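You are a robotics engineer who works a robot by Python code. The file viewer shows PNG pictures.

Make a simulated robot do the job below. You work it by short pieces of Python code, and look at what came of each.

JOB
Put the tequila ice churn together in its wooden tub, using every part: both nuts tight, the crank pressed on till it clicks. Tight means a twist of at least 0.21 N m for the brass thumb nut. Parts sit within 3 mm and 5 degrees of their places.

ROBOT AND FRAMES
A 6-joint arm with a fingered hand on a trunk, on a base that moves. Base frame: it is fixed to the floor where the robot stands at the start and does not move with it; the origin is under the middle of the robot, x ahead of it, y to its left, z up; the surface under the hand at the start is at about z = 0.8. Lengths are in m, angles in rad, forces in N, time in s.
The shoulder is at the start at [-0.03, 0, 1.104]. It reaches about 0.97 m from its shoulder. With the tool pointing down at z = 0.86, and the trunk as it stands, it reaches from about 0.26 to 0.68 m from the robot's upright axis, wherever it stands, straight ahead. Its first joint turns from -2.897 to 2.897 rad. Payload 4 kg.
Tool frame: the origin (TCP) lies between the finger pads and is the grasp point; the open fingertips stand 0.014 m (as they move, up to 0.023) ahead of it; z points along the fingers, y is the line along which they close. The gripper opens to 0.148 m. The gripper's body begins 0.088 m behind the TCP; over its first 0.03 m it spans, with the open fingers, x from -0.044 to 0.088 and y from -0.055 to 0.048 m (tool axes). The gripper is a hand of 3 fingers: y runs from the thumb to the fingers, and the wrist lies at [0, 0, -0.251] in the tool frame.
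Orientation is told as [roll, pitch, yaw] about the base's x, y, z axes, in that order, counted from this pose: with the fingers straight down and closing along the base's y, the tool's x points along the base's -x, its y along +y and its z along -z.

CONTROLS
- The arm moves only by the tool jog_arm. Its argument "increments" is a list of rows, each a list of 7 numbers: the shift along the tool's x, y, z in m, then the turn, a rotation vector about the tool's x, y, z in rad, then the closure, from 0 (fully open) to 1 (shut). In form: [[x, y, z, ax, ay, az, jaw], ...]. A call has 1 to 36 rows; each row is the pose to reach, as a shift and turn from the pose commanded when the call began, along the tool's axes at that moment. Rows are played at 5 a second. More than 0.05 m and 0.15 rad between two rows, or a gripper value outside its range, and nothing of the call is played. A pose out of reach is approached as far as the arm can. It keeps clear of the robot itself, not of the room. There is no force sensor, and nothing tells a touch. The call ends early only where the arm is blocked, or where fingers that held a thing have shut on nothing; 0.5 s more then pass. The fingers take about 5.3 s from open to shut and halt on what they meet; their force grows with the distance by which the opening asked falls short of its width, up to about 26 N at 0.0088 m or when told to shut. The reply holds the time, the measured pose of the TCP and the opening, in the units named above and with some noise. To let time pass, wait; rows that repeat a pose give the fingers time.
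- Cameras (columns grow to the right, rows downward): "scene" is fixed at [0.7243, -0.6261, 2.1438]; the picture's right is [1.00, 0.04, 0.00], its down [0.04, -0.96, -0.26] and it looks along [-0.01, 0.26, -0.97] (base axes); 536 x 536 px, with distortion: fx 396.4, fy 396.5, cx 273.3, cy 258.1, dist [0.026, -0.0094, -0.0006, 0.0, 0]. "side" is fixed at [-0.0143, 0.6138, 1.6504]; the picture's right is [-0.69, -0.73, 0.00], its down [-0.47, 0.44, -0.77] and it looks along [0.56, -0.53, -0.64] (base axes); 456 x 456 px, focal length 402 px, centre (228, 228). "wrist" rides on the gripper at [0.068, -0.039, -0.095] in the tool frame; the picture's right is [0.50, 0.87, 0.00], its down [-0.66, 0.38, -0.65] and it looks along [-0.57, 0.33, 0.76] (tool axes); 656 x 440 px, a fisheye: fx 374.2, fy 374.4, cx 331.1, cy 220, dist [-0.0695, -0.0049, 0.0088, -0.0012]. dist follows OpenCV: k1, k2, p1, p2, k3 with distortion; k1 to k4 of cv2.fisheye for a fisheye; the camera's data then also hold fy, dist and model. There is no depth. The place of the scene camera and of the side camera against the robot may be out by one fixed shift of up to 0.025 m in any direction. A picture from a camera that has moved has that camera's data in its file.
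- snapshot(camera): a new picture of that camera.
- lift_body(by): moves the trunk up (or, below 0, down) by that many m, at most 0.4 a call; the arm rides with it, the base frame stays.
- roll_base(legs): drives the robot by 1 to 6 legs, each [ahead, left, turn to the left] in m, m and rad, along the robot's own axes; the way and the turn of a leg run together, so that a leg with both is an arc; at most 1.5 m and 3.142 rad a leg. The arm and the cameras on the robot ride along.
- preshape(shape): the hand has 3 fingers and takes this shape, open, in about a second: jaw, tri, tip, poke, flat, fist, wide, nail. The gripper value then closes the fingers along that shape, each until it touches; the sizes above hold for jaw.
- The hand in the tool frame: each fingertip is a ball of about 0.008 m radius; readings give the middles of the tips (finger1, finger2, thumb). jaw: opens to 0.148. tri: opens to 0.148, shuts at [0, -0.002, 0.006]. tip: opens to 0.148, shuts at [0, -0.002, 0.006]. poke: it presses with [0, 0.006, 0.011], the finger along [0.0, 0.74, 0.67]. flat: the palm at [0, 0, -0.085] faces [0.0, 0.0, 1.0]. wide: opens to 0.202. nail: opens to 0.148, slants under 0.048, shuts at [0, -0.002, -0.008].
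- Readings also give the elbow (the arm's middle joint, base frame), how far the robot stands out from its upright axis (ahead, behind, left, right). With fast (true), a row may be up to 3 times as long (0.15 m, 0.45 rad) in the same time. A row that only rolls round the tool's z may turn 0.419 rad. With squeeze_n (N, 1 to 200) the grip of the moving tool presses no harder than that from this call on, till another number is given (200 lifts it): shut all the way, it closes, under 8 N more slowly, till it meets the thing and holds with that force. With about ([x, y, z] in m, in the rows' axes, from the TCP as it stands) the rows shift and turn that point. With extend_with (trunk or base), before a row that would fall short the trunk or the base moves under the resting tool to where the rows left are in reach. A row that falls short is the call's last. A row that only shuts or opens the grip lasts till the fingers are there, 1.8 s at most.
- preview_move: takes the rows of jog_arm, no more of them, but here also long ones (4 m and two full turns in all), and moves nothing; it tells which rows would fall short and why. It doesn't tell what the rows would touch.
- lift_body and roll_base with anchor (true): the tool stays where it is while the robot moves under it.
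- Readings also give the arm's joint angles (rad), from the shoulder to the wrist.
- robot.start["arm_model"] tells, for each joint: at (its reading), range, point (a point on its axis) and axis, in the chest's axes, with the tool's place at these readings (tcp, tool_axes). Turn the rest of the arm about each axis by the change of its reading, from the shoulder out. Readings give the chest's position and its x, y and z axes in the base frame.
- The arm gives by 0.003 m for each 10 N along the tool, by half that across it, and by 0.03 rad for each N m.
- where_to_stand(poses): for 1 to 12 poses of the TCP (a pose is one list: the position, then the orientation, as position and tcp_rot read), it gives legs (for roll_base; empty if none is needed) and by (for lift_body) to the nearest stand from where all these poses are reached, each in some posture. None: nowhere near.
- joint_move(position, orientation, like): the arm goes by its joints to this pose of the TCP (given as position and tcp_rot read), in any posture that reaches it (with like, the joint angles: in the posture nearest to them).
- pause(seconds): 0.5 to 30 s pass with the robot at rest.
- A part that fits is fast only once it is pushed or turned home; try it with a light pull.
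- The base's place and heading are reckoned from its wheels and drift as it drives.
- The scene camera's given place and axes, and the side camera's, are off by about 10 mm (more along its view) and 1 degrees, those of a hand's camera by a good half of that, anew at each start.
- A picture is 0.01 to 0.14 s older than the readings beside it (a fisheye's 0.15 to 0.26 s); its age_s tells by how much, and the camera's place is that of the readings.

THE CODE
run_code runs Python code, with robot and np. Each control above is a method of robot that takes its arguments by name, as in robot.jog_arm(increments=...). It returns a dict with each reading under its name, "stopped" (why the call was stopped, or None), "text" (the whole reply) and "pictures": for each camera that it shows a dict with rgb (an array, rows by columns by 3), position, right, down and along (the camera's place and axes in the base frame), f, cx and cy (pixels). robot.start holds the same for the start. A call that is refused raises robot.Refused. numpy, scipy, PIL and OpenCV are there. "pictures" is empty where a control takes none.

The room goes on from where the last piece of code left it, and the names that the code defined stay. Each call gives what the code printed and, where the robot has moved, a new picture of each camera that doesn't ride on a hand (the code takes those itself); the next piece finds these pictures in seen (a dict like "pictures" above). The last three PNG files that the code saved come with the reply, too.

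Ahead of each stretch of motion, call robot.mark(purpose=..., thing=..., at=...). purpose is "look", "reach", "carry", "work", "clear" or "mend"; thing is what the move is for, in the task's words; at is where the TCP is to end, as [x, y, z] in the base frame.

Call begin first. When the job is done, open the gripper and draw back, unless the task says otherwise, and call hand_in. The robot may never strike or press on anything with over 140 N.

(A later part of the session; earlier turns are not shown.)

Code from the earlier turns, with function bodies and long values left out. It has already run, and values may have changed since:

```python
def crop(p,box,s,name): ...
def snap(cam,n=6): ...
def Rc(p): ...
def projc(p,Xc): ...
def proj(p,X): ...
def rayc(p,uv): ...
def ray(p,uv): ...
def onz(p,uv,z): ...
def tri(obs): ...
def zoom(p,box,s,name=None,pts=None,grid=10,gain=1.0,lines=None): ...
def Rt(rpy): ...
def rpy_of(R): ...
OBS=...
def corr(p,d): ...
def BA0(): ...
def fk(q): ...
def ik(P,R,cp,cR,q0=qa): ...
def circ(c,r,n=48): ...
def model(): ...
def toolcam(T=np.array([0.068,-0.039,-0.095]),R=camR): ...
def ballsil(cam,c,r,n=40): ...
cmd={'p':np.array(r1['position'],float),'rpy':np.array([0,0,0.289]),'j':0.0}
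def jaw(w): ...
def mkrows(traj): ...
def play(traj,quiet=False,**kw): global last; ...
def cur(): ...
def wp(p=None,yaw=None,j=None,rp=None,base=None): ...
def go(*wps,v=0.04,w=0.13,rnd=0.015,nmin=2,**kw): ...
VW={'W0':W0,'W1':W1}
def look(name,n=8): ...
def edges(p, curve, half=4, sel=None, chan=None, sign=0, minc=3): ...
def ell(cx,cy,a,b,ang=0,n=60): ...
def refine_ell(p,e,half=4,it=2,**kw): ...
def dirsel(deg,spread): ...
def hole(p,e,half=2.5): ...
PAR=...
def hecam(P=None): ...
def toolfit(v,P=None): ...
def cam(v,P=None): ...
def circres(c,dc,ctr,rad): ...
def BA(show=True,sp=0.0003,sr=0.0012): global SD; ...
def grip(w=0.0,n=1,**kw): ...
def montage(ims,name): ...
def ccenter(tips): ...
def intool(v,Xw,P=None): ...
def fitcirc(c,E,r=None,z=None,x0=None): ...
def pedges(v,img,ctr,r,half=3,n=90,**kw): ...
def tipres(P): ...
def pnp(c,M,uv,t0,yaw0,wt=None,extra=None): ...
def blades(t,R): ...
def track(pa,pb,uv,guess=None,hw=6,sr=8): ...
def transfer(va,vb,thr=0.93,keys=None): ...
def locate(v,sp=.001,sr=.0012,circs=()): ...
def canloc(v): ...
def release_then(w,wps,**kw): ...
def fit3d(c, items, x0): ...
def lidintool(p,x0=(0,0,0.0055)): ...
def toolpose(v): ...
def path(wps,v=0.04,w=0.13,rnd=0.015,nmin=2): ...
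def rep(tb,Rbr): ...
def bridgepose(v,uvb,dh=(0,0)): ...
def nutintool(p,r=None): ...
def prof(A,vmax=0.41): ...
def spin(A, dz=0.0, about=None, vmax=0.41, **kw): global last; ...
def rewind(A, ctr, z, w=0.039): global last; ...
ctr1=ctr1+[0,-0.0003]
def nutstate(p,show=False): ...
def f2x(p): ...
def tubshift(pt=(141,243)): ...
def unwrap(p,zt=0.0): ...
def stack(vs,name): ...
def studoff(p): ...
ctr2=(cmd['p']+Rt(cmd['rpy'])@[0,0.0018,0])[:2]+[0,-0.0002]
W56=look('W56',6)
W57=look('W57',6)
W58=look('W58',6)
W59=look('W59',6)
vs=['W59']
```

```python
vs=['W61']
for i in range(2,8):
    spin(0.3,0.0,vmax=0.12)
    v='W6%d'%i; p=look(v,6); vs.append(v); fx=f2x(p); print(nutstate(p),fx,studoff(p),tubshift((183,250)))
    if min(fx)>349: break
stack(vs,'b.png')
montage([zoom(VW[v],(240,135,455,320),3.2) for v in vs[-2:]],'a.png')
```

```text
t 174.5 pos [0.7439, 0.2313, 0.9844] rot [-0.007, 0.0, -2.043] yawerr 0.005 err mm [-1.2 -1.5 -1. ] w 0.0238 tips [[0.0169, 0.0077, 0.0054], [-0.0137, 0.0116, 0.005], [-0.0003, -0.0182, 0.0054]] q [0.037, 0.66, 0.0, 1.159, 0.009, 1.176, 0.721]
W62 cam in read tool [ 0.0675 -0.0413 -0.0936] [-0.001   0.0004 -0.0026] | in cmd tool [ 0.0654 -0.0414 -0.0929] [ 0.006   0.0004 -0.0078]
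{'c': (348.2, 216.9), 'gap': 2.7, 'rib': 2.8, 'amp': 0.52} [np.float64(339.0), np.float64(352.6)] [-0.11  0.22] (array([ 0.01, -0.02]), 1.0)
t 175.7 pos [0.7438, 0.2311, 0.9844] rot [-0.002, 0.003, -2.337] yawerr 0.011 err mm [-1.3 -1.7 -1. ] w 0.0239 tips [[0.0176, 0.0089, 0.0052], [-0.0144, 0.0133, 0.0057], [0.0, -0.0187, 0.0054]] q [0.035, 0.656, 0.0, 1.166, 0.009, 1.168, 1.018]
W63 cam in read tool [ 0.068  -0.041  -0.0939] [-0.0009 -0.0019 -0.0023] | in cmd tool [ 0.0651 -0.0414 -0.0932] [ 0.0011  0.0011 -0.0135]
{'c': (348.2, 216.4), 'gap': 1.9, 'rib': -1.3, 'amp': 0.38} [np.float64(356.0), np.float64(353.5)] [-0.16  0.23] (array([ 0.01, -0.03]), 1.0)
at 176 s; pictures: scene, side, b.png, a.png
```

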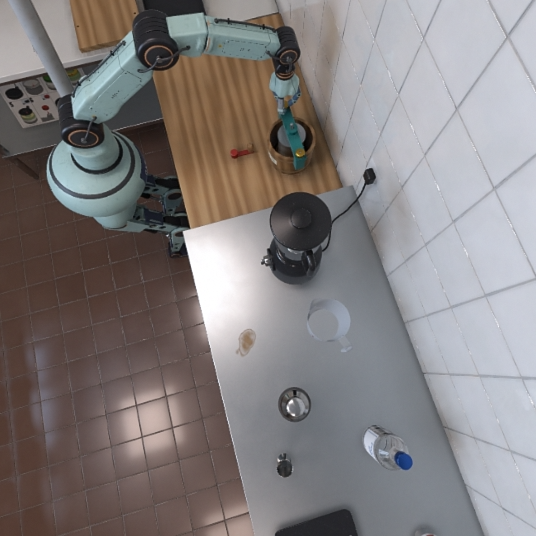

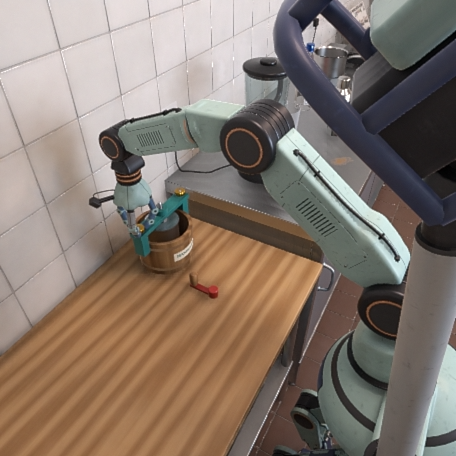

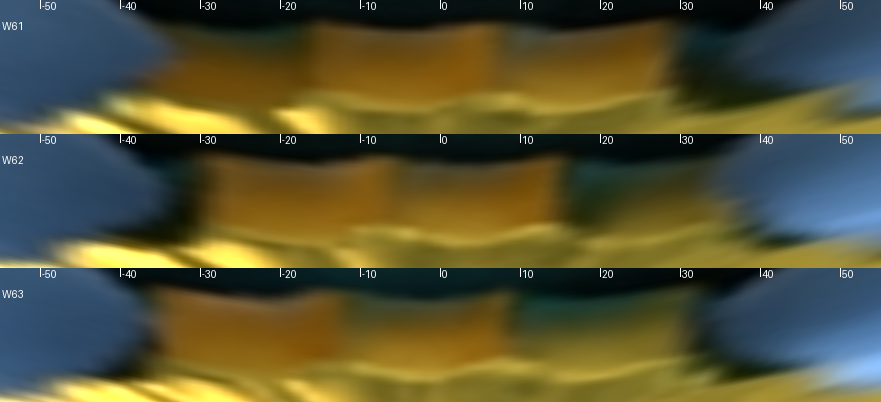

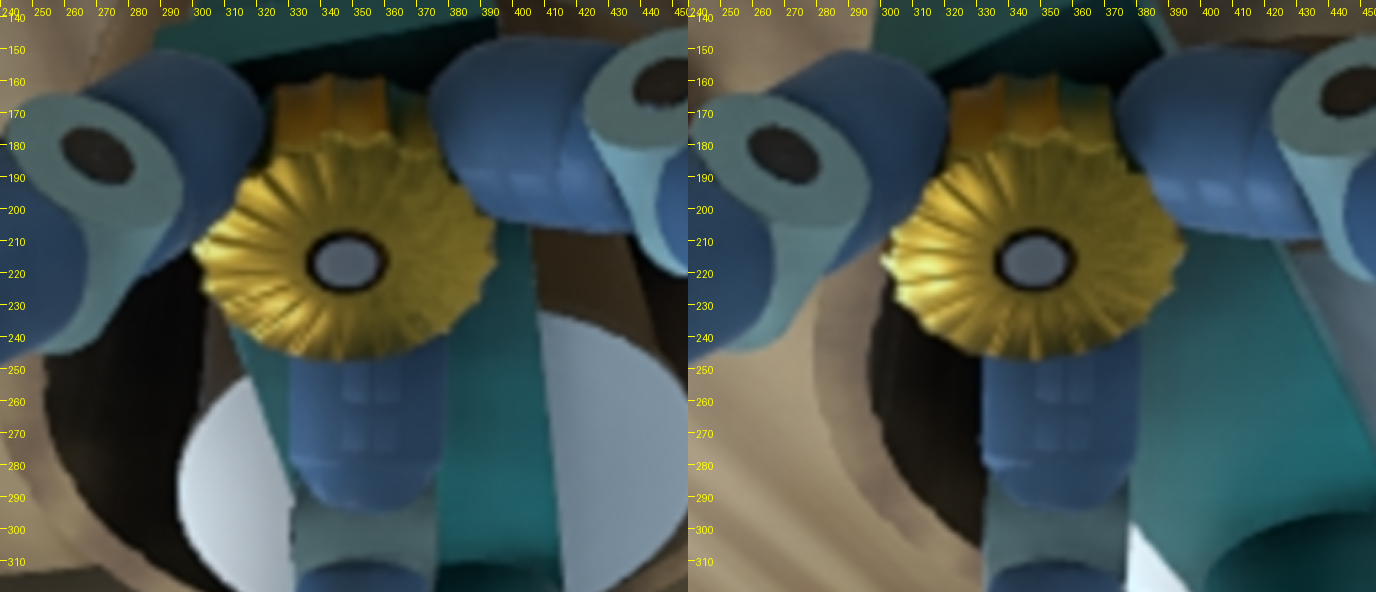

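```python
spin(0.3,0.0,vmax=0.12)
p=look('W64',6); print(nutstate(p),f2x(p),studoff(p),tubshift((183,250)))
vs=['W62','W63','W64'];stack(vs,'b.png')
montage([zoom(VW[v],(240,135,455,320),3.2) for v in vs[-2:]],'a.png')
```

```text
t 177.0 pos [0.744, 0.2311, 0.9842] rot [-0.001, 0.002, -2.634] yawerr 0.014 err mm [-1.1 -1.7 -1.2] w 0.0241 tips [[0.0171, 0.0086, 0.0051], [-0.0133, 0.0123, 0.0036], [0.0, -0.0187, 0.0054]] q [0.037, 0.656, 0.0, 1.168, 0.009, 1.166, 1.311]
W64 cam in read tool [ 0.0659 -0.0405 -0.0932] [ 0.0011  0.0001 -0.0019] | in cmd tool [ 0.0634 -0.0404 -0.0922] [ 0.0022  0.002  -0.016 ]
{'c': (347.2, 216.8), 'gap': 2.6, 'rib': -9.0, 'amp': 0.4} [np.float64(358.7), np.float64(355.6)] [0.12 0.32] (array([ 0.01, -0.02]), 1.0)
at 177 s; pictures: scene, side, b.png, a.png
```

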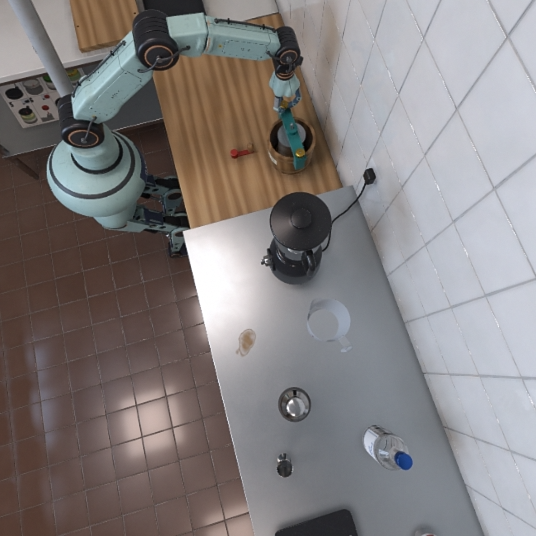

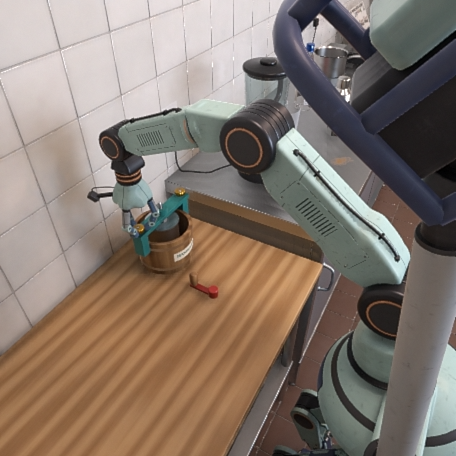

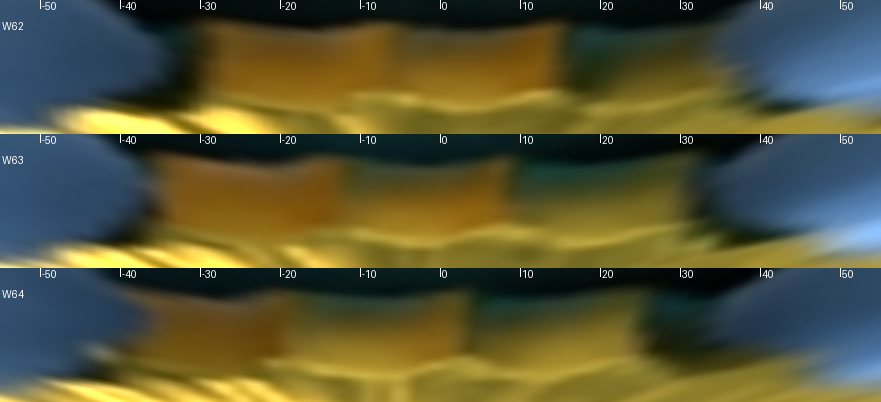

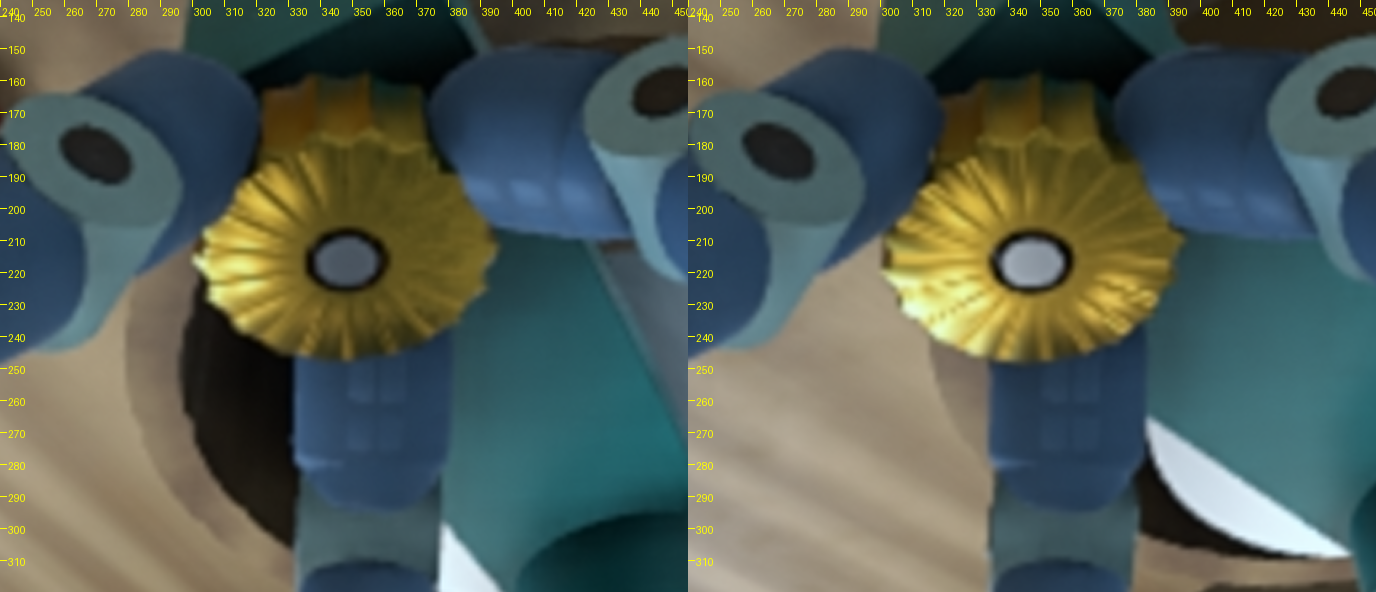

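```python
robot.mark(purpose="clear",thing="second thumb nut",at=list(cmd['p']))
grip(0.044)
p=look('W65',6); print(nutstate(p),f2x(p),studoff(p))
y0=cmd['rpy'][2]
robot.mark(purpose="reach",thing="first thumb nut",at=[*ctr1,0.985])
mid=(ctr1+ctr2)/2
go(wp([*ctr2,1.018],y0+.2),wp([*(.8*ctr2+.2*ctr1),1.04],y0+.4,jaw(0.046)),wp([*(.2*ctr2+.8*ctr1),1.04],y0+.9,jaw(0.046)),wp([*ctr1,1.018],y0+1.1,jaw(0.046)),wp([*ctr1,0.986],y0+1.25,jaw(0.042)),v=0.028,rnd=0.006)
p=look('W66',6); print(nutstate(p),f2x(p),studoff(p))
stack(['W64','W65','W66'],'b.png')
zoom(p,(0,0,656,440),2,'c.png',grid=20)
```

```text
t 178.3 pos [0.7441, 0.2331, 0.9848] rot [0.0, 0.003, -2.646] err mm [-1.   0.3 -0.6] w 0.0455 tips [[0.0262, 0.0154, 0.0057], [-0.0268, 0.0155, 0.0044], [-0.0001, -0.0299, 0.0056]] q [0.035, 0.658, 0.0, 1.164, 0.007, 1.169, 1.328] chest [0.1053, 0.0651, 1.1078]
W65 cam in read tool [ 0.0651 -0.0398 -0.0949] [ 0.0008 -0.0024 -0.0008] | in cmd tool [ 0.064  -0.0407 -0.0945] [ 0.0008  0.0006 -0.0029]
{'c': (346.8, 219.3), 'gap': 2.1, 'rib': 8.7, 'amp': 0.43} [np.float64(353.8), np.float64(347.0)] [-0.07  0.29]
t 181.2 pos [0.7991, 0.05, 0.9851] rot [0.0, -0.002, -1.398] err mm [-0.9 -0.  -0.9] w 0.041 tips [[0.0245, 0.0137, 0.0065], [-0.0253, 0.0127, 0.0054], [-0.0001, -0.0293, 0.006]] q [0.335, 0.785, 0.0, 0.932, 0.049, 1.281, -0.23] chest [0.1053, 0.065, 1.1078]
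W66 cam in read tool [ 0.0689 -0.041  -0.0934] [ 0.002   0.0003 -0.0003] | in cmd tool [ 0.0692 -0.0419 -0.0924] [ 0.002  -0.0017 -0.0004]
{'c': (351.5, 215.8), 'gap': 2.8, 'rib': -7.5, 'amp': 0.5} [np.float64(344.5), np.float64(343.3)] [-0.07  0.2 ]
at 181 s; pictures: scene, side, b.png, c.png
```

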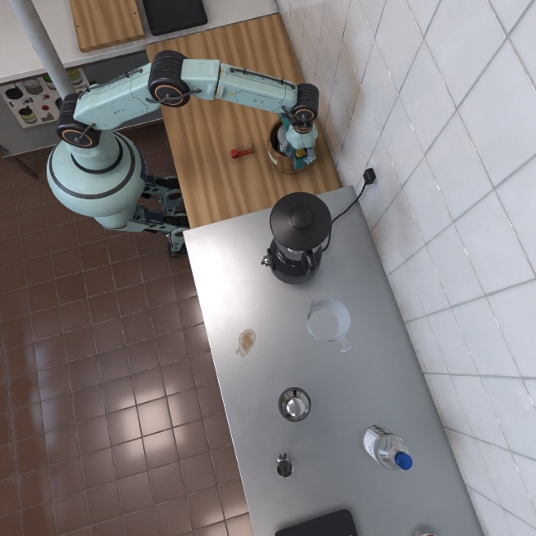

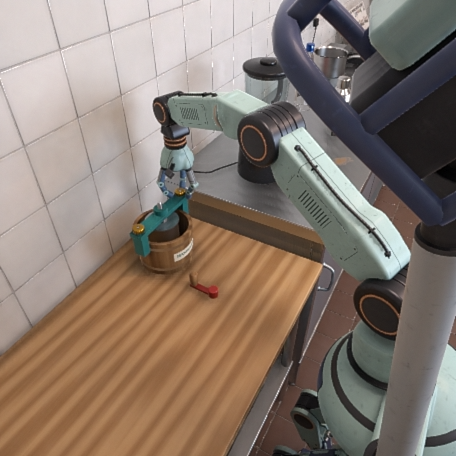

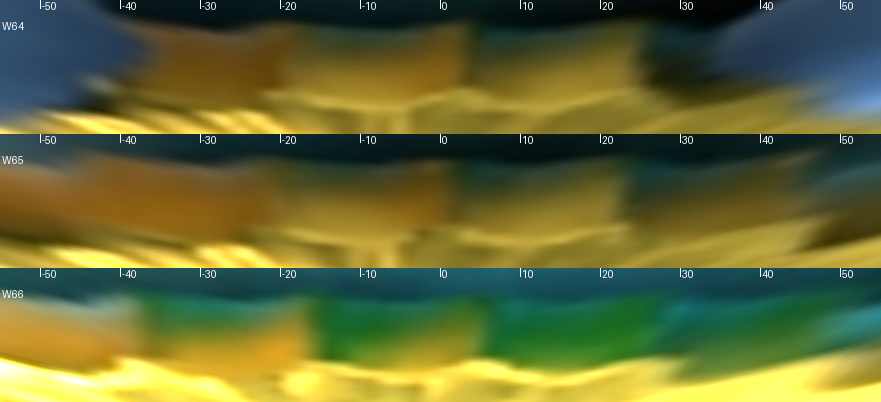

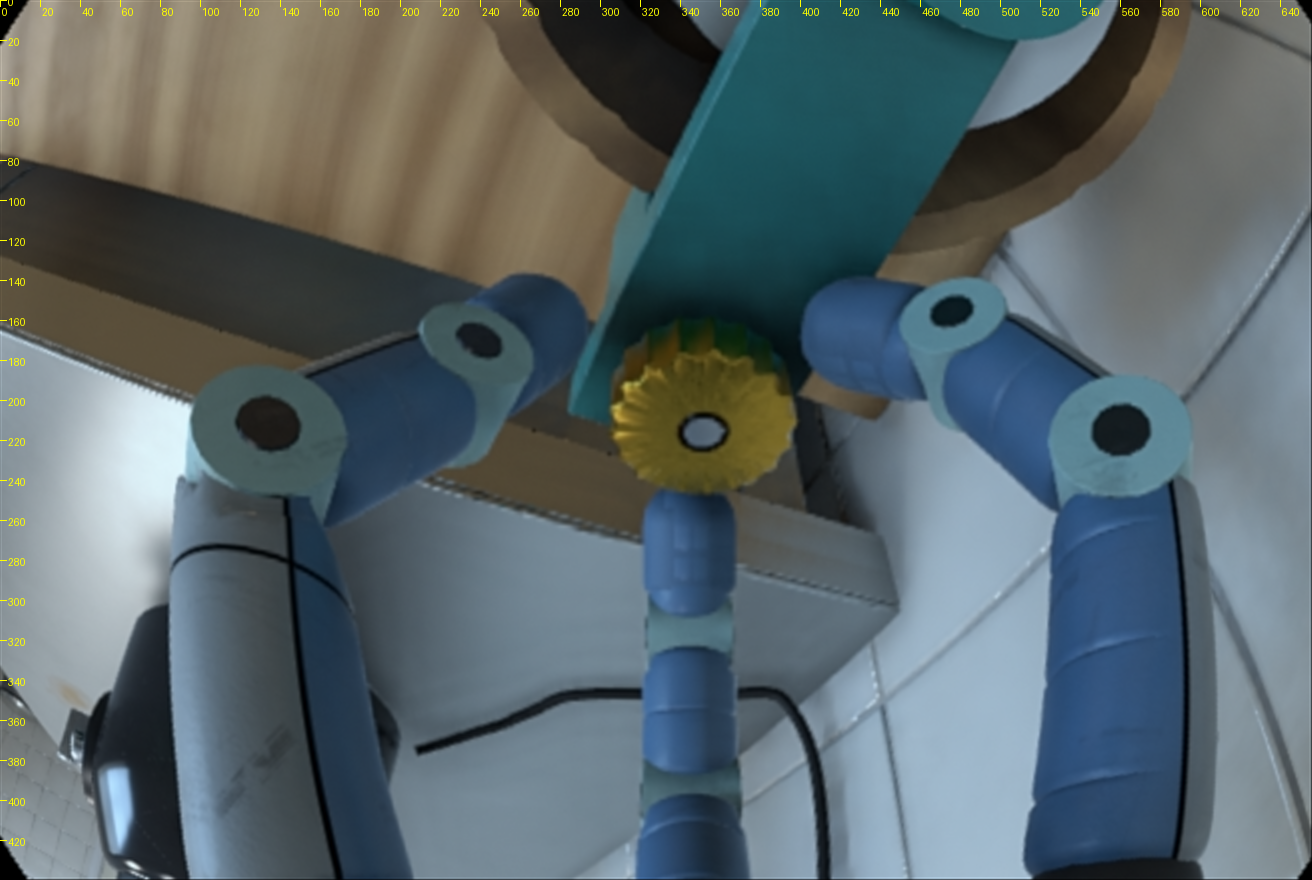

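```python
robot.mark(purpose="work",thing="first thumb nut",at=[*ctr1,0.985])
pp=np.array([ctr1[0]+.0007,ctr1[1]+.0006,0.9853])
play([wp(pp,j=jaw(0.040)),wp(pp,j=1)],squeeze_n=200)
p=look('W67',6); print(nutstate(p),f2x(p))
spin(0.55,0.0003,vmax=0.13)
p=look('W68',6); print(nutstate(p),f2x(p),tubshift((183,250)))
vs=['W66','W67','W68'];stack(vs,'b.png')
montage([zoom(VW[v],(240,135,455,320),3.2) for v in vs[-2:]],'a.png')
```

```text
t 182.9 pos [0.7973, 0.0493, 0.9841] rot [0.0, -0.005, -1.399] err mm [-3.4 -1.3 -1.2] w 0.0239 tips [[0.0159, 0.0098, 0.0048], [-0.0161, 0.0098, 0.0051], [0.0, -0.0176, 0.0059]] q [0.335, 0.789, 0.0, 0.927, 0.047, 1.285, -0.227] chest [0.1052, 0.0649, 1.1077]
W67 cam in read tool [ 0.0684 -0.0392 -0.0948] [0.0032 0.0027 0.0003] | in cmd tool [ 0.0682 -0.0427 -0.0933] [ 0.0032 -0.0023  0.0012]
{'c': (348.5, 217.4), 'gap': 2.4, 'rib': -6.8, 'amp': 0.55} [np.float64(346.0), np.float64(344.8)]
t 184.6 pos [0.7969, 0.0481, 0.9847] rot [-0.005, -0.002, -1.937] yawerr 0.011 err mm [-3.8 -2.5 -0.3] w 0.0245 tips [[0.0219, 0.0039, 0.0048], [-0.0143, 0.0082, 0.0038], [-0.0004, -0.0181, 0.0051]] q [0.339, 0.787, 0.0, 0.932, 0.052, 1.285, 0.305]
W68 cam in read tool [ 0.0663 -0.0393 -0.0933] [-0.0013  0.0032 -0.0005] | in cmd tool [ 0.0624 -0.0421 -0.0931] [ 0.0037  0.0012 -0.0116]
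{'c': (356.3, 211.2), 'gap': 1.95, 'rib': 5.0, 'amp': 0.3} [np.float64(346.3), np.float64(345.3)] (array([-0.03, -0.05]), 0.99)
at 185 s; pictures: scene, side, b.png, a.png
```

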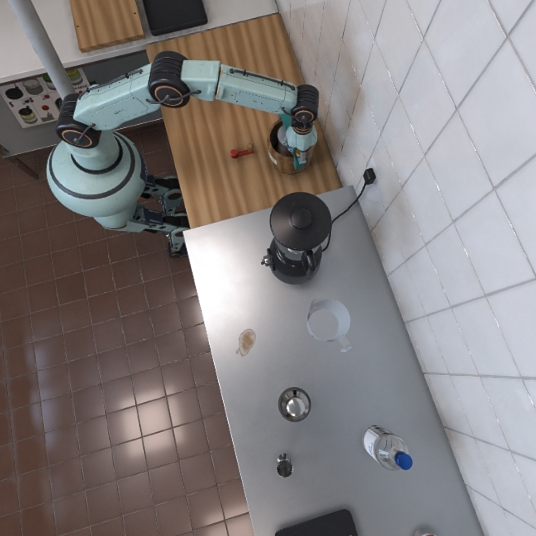

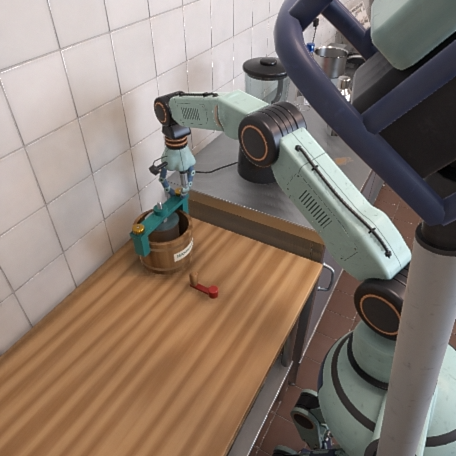

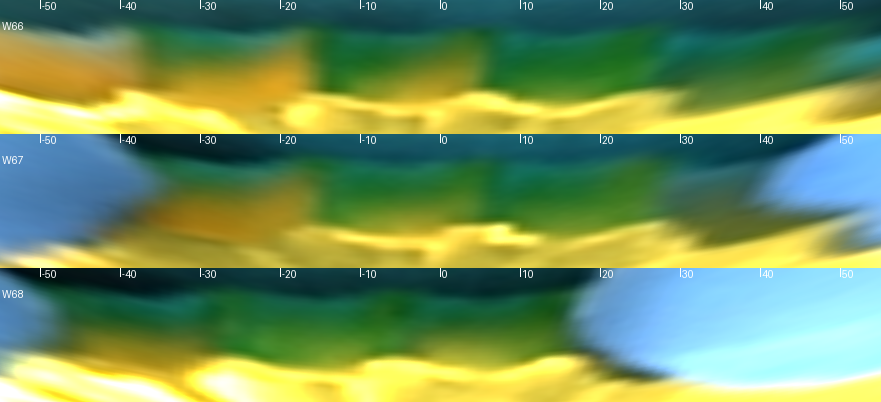

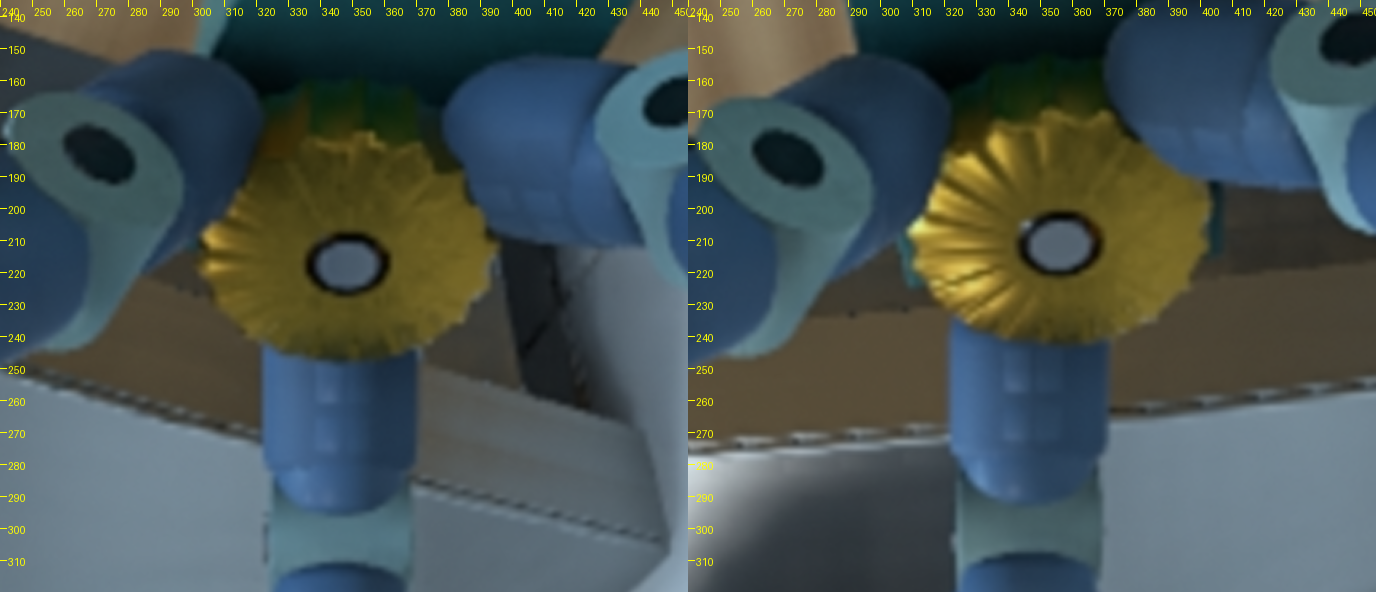

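```python
hd,res=tri([(cam('W7'),np.array((108,24))),(cam('W8'),np.array((79,36))),(cam('W27'),np.array((243,378))),(cam('W51'),np.array((511.3,73)))]);print(hd,res)
hub=PAR['hub']; ac=np.arctan2(*(hd-hub)[1::-1]); yc=ac-np.pi/2; print(ac,np.linalg.norm((hd-hub)[:2]),yc)
robot.mark(purpose="clear",thing="first thumb nut",at=list(cmd['p']))
grip(0.046)
p=look('W69',6); print(nutstate(p),f2x(p),studoff(p))
y0=cmd['rpy'][2]
robot.mark(purpose="reach",thing="crank",at=[hub[0],hub[1],0.818])
go(wp([*ctr1,1.02],y0+.05),wp([0.765,0.06,1.035],y0+.12),wp([0.66,0.10,1.0],y0+.3),wp([hub[0]+.008,hub[1]-.003,0.91],yc,jaw(0.046)),wp([hub[0]+.001,hub[1],0.865],yc,jaw(0.046)),rnd=0.012)
W70=look('W70')
zoom(W70,(0,0,656,440),2,'c.png',grid=20,pts=proj(cam('W70'),np.array([hub,hd])),lines=[proj(cam('W70'),circ(hub,.013))])
stack(['W67','W68','W69'],'b.png')
zoom(W70,(290,85,450,200),7,'a.png')
```

```text
[0.6209 0.1587 0.8481] [array([0.2, 0.5]), array([-0.6,  0.1]), array([ 0.6, -0.5]), array([0.1, 0.2])]
0.279696271712472 0.0629395911589113 -1.2911000550824245
t 185.9 pos [0.7987, 0.0514, 0.9852] rot [-0.002, 0.002, -1.952] err mm [-2.   0.8  0.2] w 0.0447 tips [[0.0276, 0.0156, 0.0055], [-0.028, 0.0158, 0.0063], [0.0002, -0.031, 0.0061]] q [0.337, 0.791, 0.0, 0.925, 0.054, 1.285, 0.321] chest [0.1053, 0.0651, 1.1078]
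W69 cam in read tool [ 0.0657 -0.0392 -0.0927] [-0.0004  0.0006 -0.0021] | in cmd tool [ 0.0657 -0.0408 -0.0931] [0.0016 0.0026 0.0018]
{'c': (347.4, 218.6), 'gap': 2.8, 'rib': 3.4, 'amp': 0.31} [np.float64(345.0), np.float64(344.7)] [0.14 0.1 ]
t 188.7 pos [0.56, 0.1409, 0.8637] rot [0.001, 0.002, -1.294] err mm [-1.4 -0.4 -1.3] w 0.0451 tips [[0.0276, 0.0156, 0.0055], [-0.0269, 0.0152, 0.0058], [0.0002, -0.031, 0.0061]] q [0.134, 0.414, 0.0, 2.08, 0.045, 0.497, -0.161] chest [0.1053, 0.0651, 1.1078]
W70 cam in read tool [ 0.0675 -0.0413 -0.0923] [-0.0008  0.001  -0.0019] | in cmd tool [ 0.0674 -0.0427 -0.0911] [-0.0018  0.003   0.001 ]
at 189 s; pictures: scene, side, c.png, b.png, a.png
```

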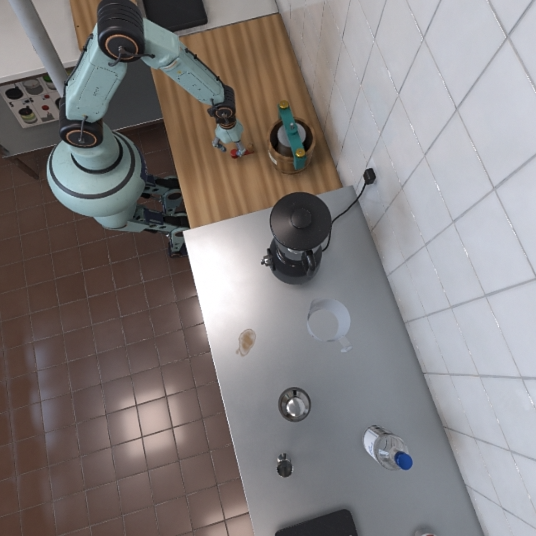

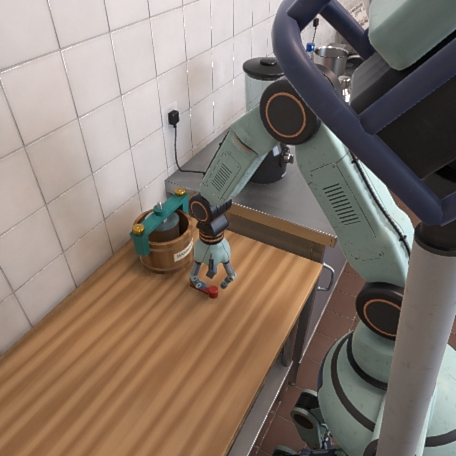

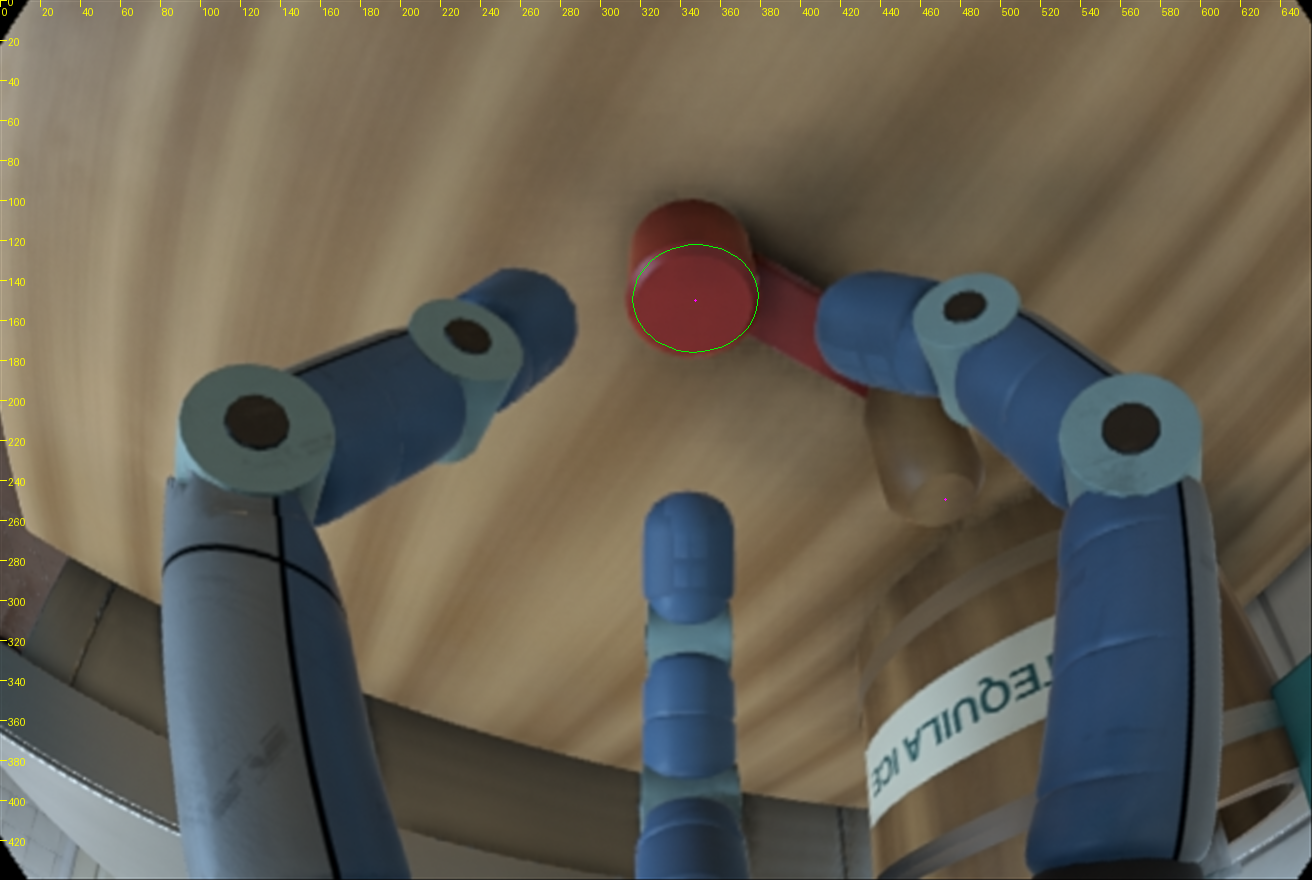

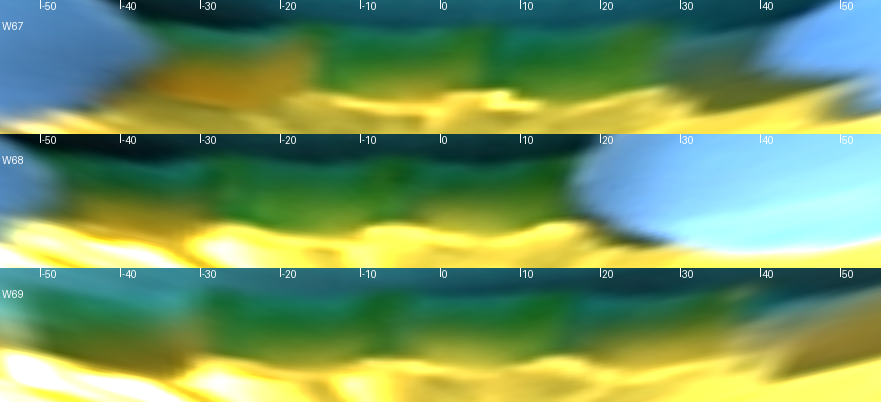

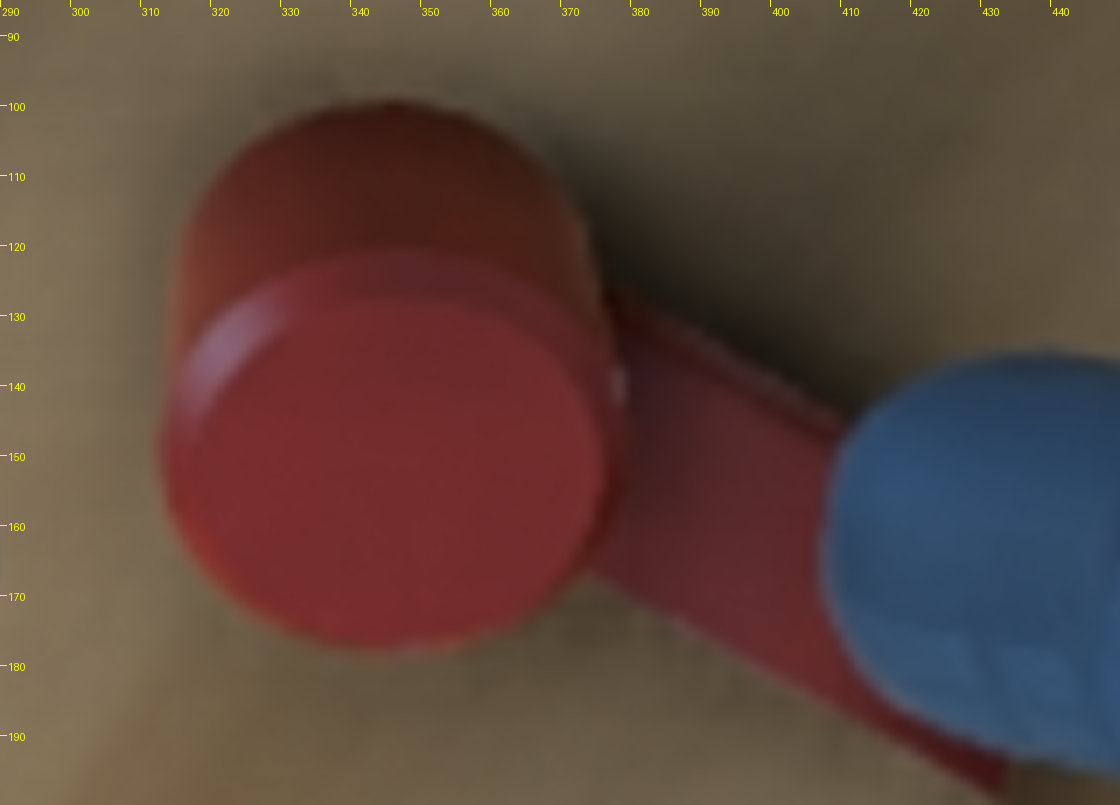

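```python
c=cam('W70')
Eb=edges(W70,ell(345,125.5,29.8,26),3,sel=dirsel(-90,65),chan=(1,-1,0),sign=-1)
fb=fitcirc(c,Eb,z=0.7985,x0=[.56,.14,.014]);print('bottom',fb)
for z in (0.820,0.822,0.824): print(z,onz(c,[(346.3,152.7)],z),np.linalg.norm(np.diff(onz(c,[(312.7,150),(380,149)],z-.002),axis=0)))
hc=fb[0].copy(); t,R=toolfit('W70'); xy=cmd['p'][:2]+(hc-t)[:2]; print(xy,intool('W70',hc))
robot.mark(purpose="reach",thing="crank",at=[*xy,0.818])
go(wp([*xy,0.83],j=jaw(0.040)),wp([*xy,0.8195],j=jaw(0.038)),v=0.018,rnd=.004)
grip(0,squeeze_n=22)
W71=look('W71')
zoom(W71,(220,110,560,360),3.5,'a.png',grid=20)
```

```text
bottom (array([0.5601, 0.1409, 0.7985]), np.float64(0.013954701064750802), np.float64(0.13291205785387472))
0.82 [[0.5611 0.1398 0.82  ]] 0.02848905644353137
0.822 [[0.5602 0.1406 0.822 ]] 0.028073678470876866
0.824 [[0.5593 0.1413 0.824 ]] 0.02765830049822229
[0.5622 0.1418] [0.0001 0.0008 0.064 ]
t 190.4 pos [0.5617, 0.1424, 0.8185] rot [-0.001, 0.002, -1.294] err mm [-0.5  0.6 -1. ] w 0.0379 tips [[0.0233, 0.0133, 0.0061], [-0.0229, 0.0131, 0.0055], [0.0001, -0.0264, 0.0068]] q [0.131, 0.522, 0.0, 2.07, 0.056, 0.4, -0.168] chest [0.1054, 0.0652, 1.1078]
t 191.7 pos [0.5616, 0.1423, 0.8184] rot [-0.001, 0.002, -1.294] err mm [-0.6  0.5 -1.1] w 0.0234 tips [[0.0152, 0.0102, 0.0047], [-0.0167, 0.0105, 0.0052], [-0.0002, -0.0168, 0.0043]] q [0.131, 0.524, 0.0, 2.07, 0.056, 0.4, -0.168] chest [0.1054, 0.0651, 1.1078]
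W71 cam in read tool [ 0.0686 -0.0414 -0.0939] [-0.0015 -0.0003 -0.001 ] | in cmd tool [ 0.0691 -0.0415 -0.093 ] [-0.0005  0.0017  0.0019]
at 192 s; pictures: scene, side, a.png
```

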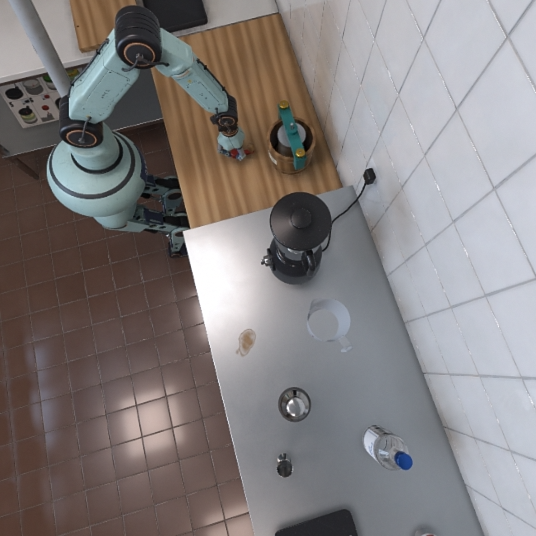

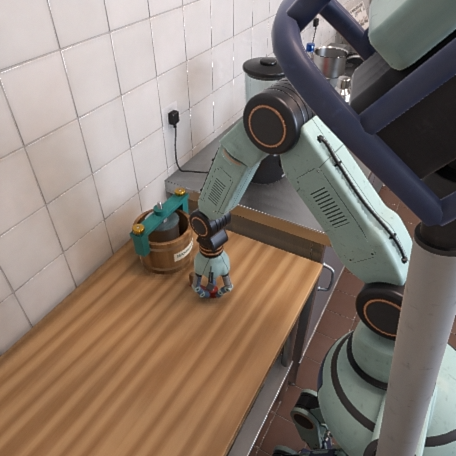

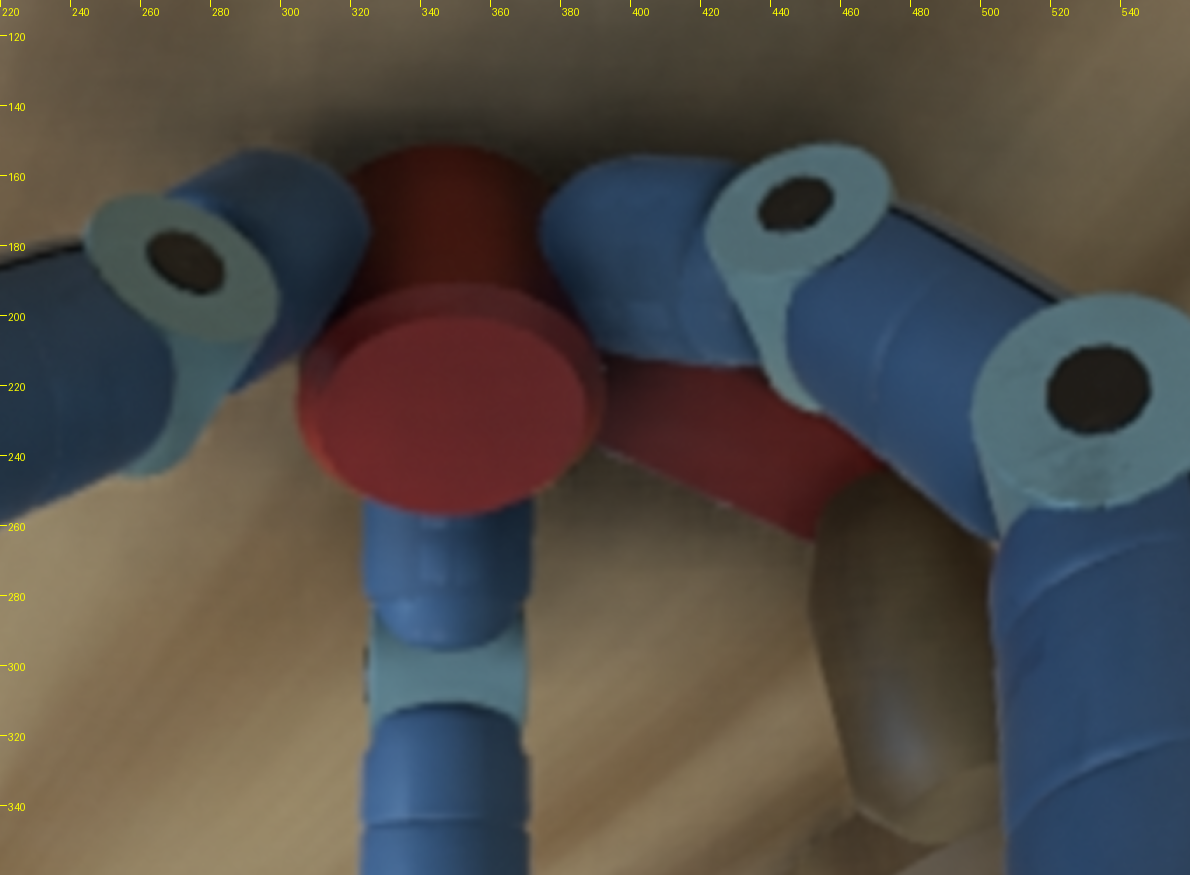

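```python
sh=np.array([0.7713,0.1425,1.0035])
robot.mark(purpose="carry",thing="crank",at=[sh[0],sh[1],1.02])
p0=cmd['p'].copy(); xy=sh[:2]+[0.0008,0]
go(wp(p0+[0.002,0,0.08]),wp([0.64,0.142,1.02]),wp([0.73,0.142,1.062]),wp([*xy,1.062]),wp([*xy,1.056]),v=0.032,rnd=0.01)
W72=look('W72');S72=snap('scene',4);D72=snap('side',4)
c=cam('W72');print(proj(c,sh))
zoom(W72,(0,0,656,440),2,'c.png',grid=20,pts=proj(c,np.array([PAR[k] for k in OBS]+[sh])))
montage([zoom(W71,(290,80,410,270),5),zoom(W72,(290,80,410,270),5)],'a.png')
montage([zoom(S72,(268,85,325,165),10),zoom(D72,(125,160,195,240),10)],'b.png')
```

```text
t 195.0 pos [0.7687, 0.1426, 1.0557] rot [-0.003, 0.0, -1.293] err mm [-3.4  0.1 -0.3] w 0.0235 tips [[0.0156, 0.0089, 0.0053], [-0.0167, 0.0105, 0.0052], [0.0001, -0.0181, 0.0047]] q [0.192, 0.646, 0.0, 0.979, 0.031, 1.368, -0.183] chest [0.1054, 0.0651, 1.1078]
W72 cam in read tool [ 0.0668 -0.0403 -0.0941] [-0.0028  0.0027  0.0002] | in cmd tool [ 0.0679 -0.0431 -0.0939] [0.0002 0.0027 0.0021]
[[349.1832 141.8477]]
at 195 s; pictures: scene, side, c.png, a.png, b.png
```

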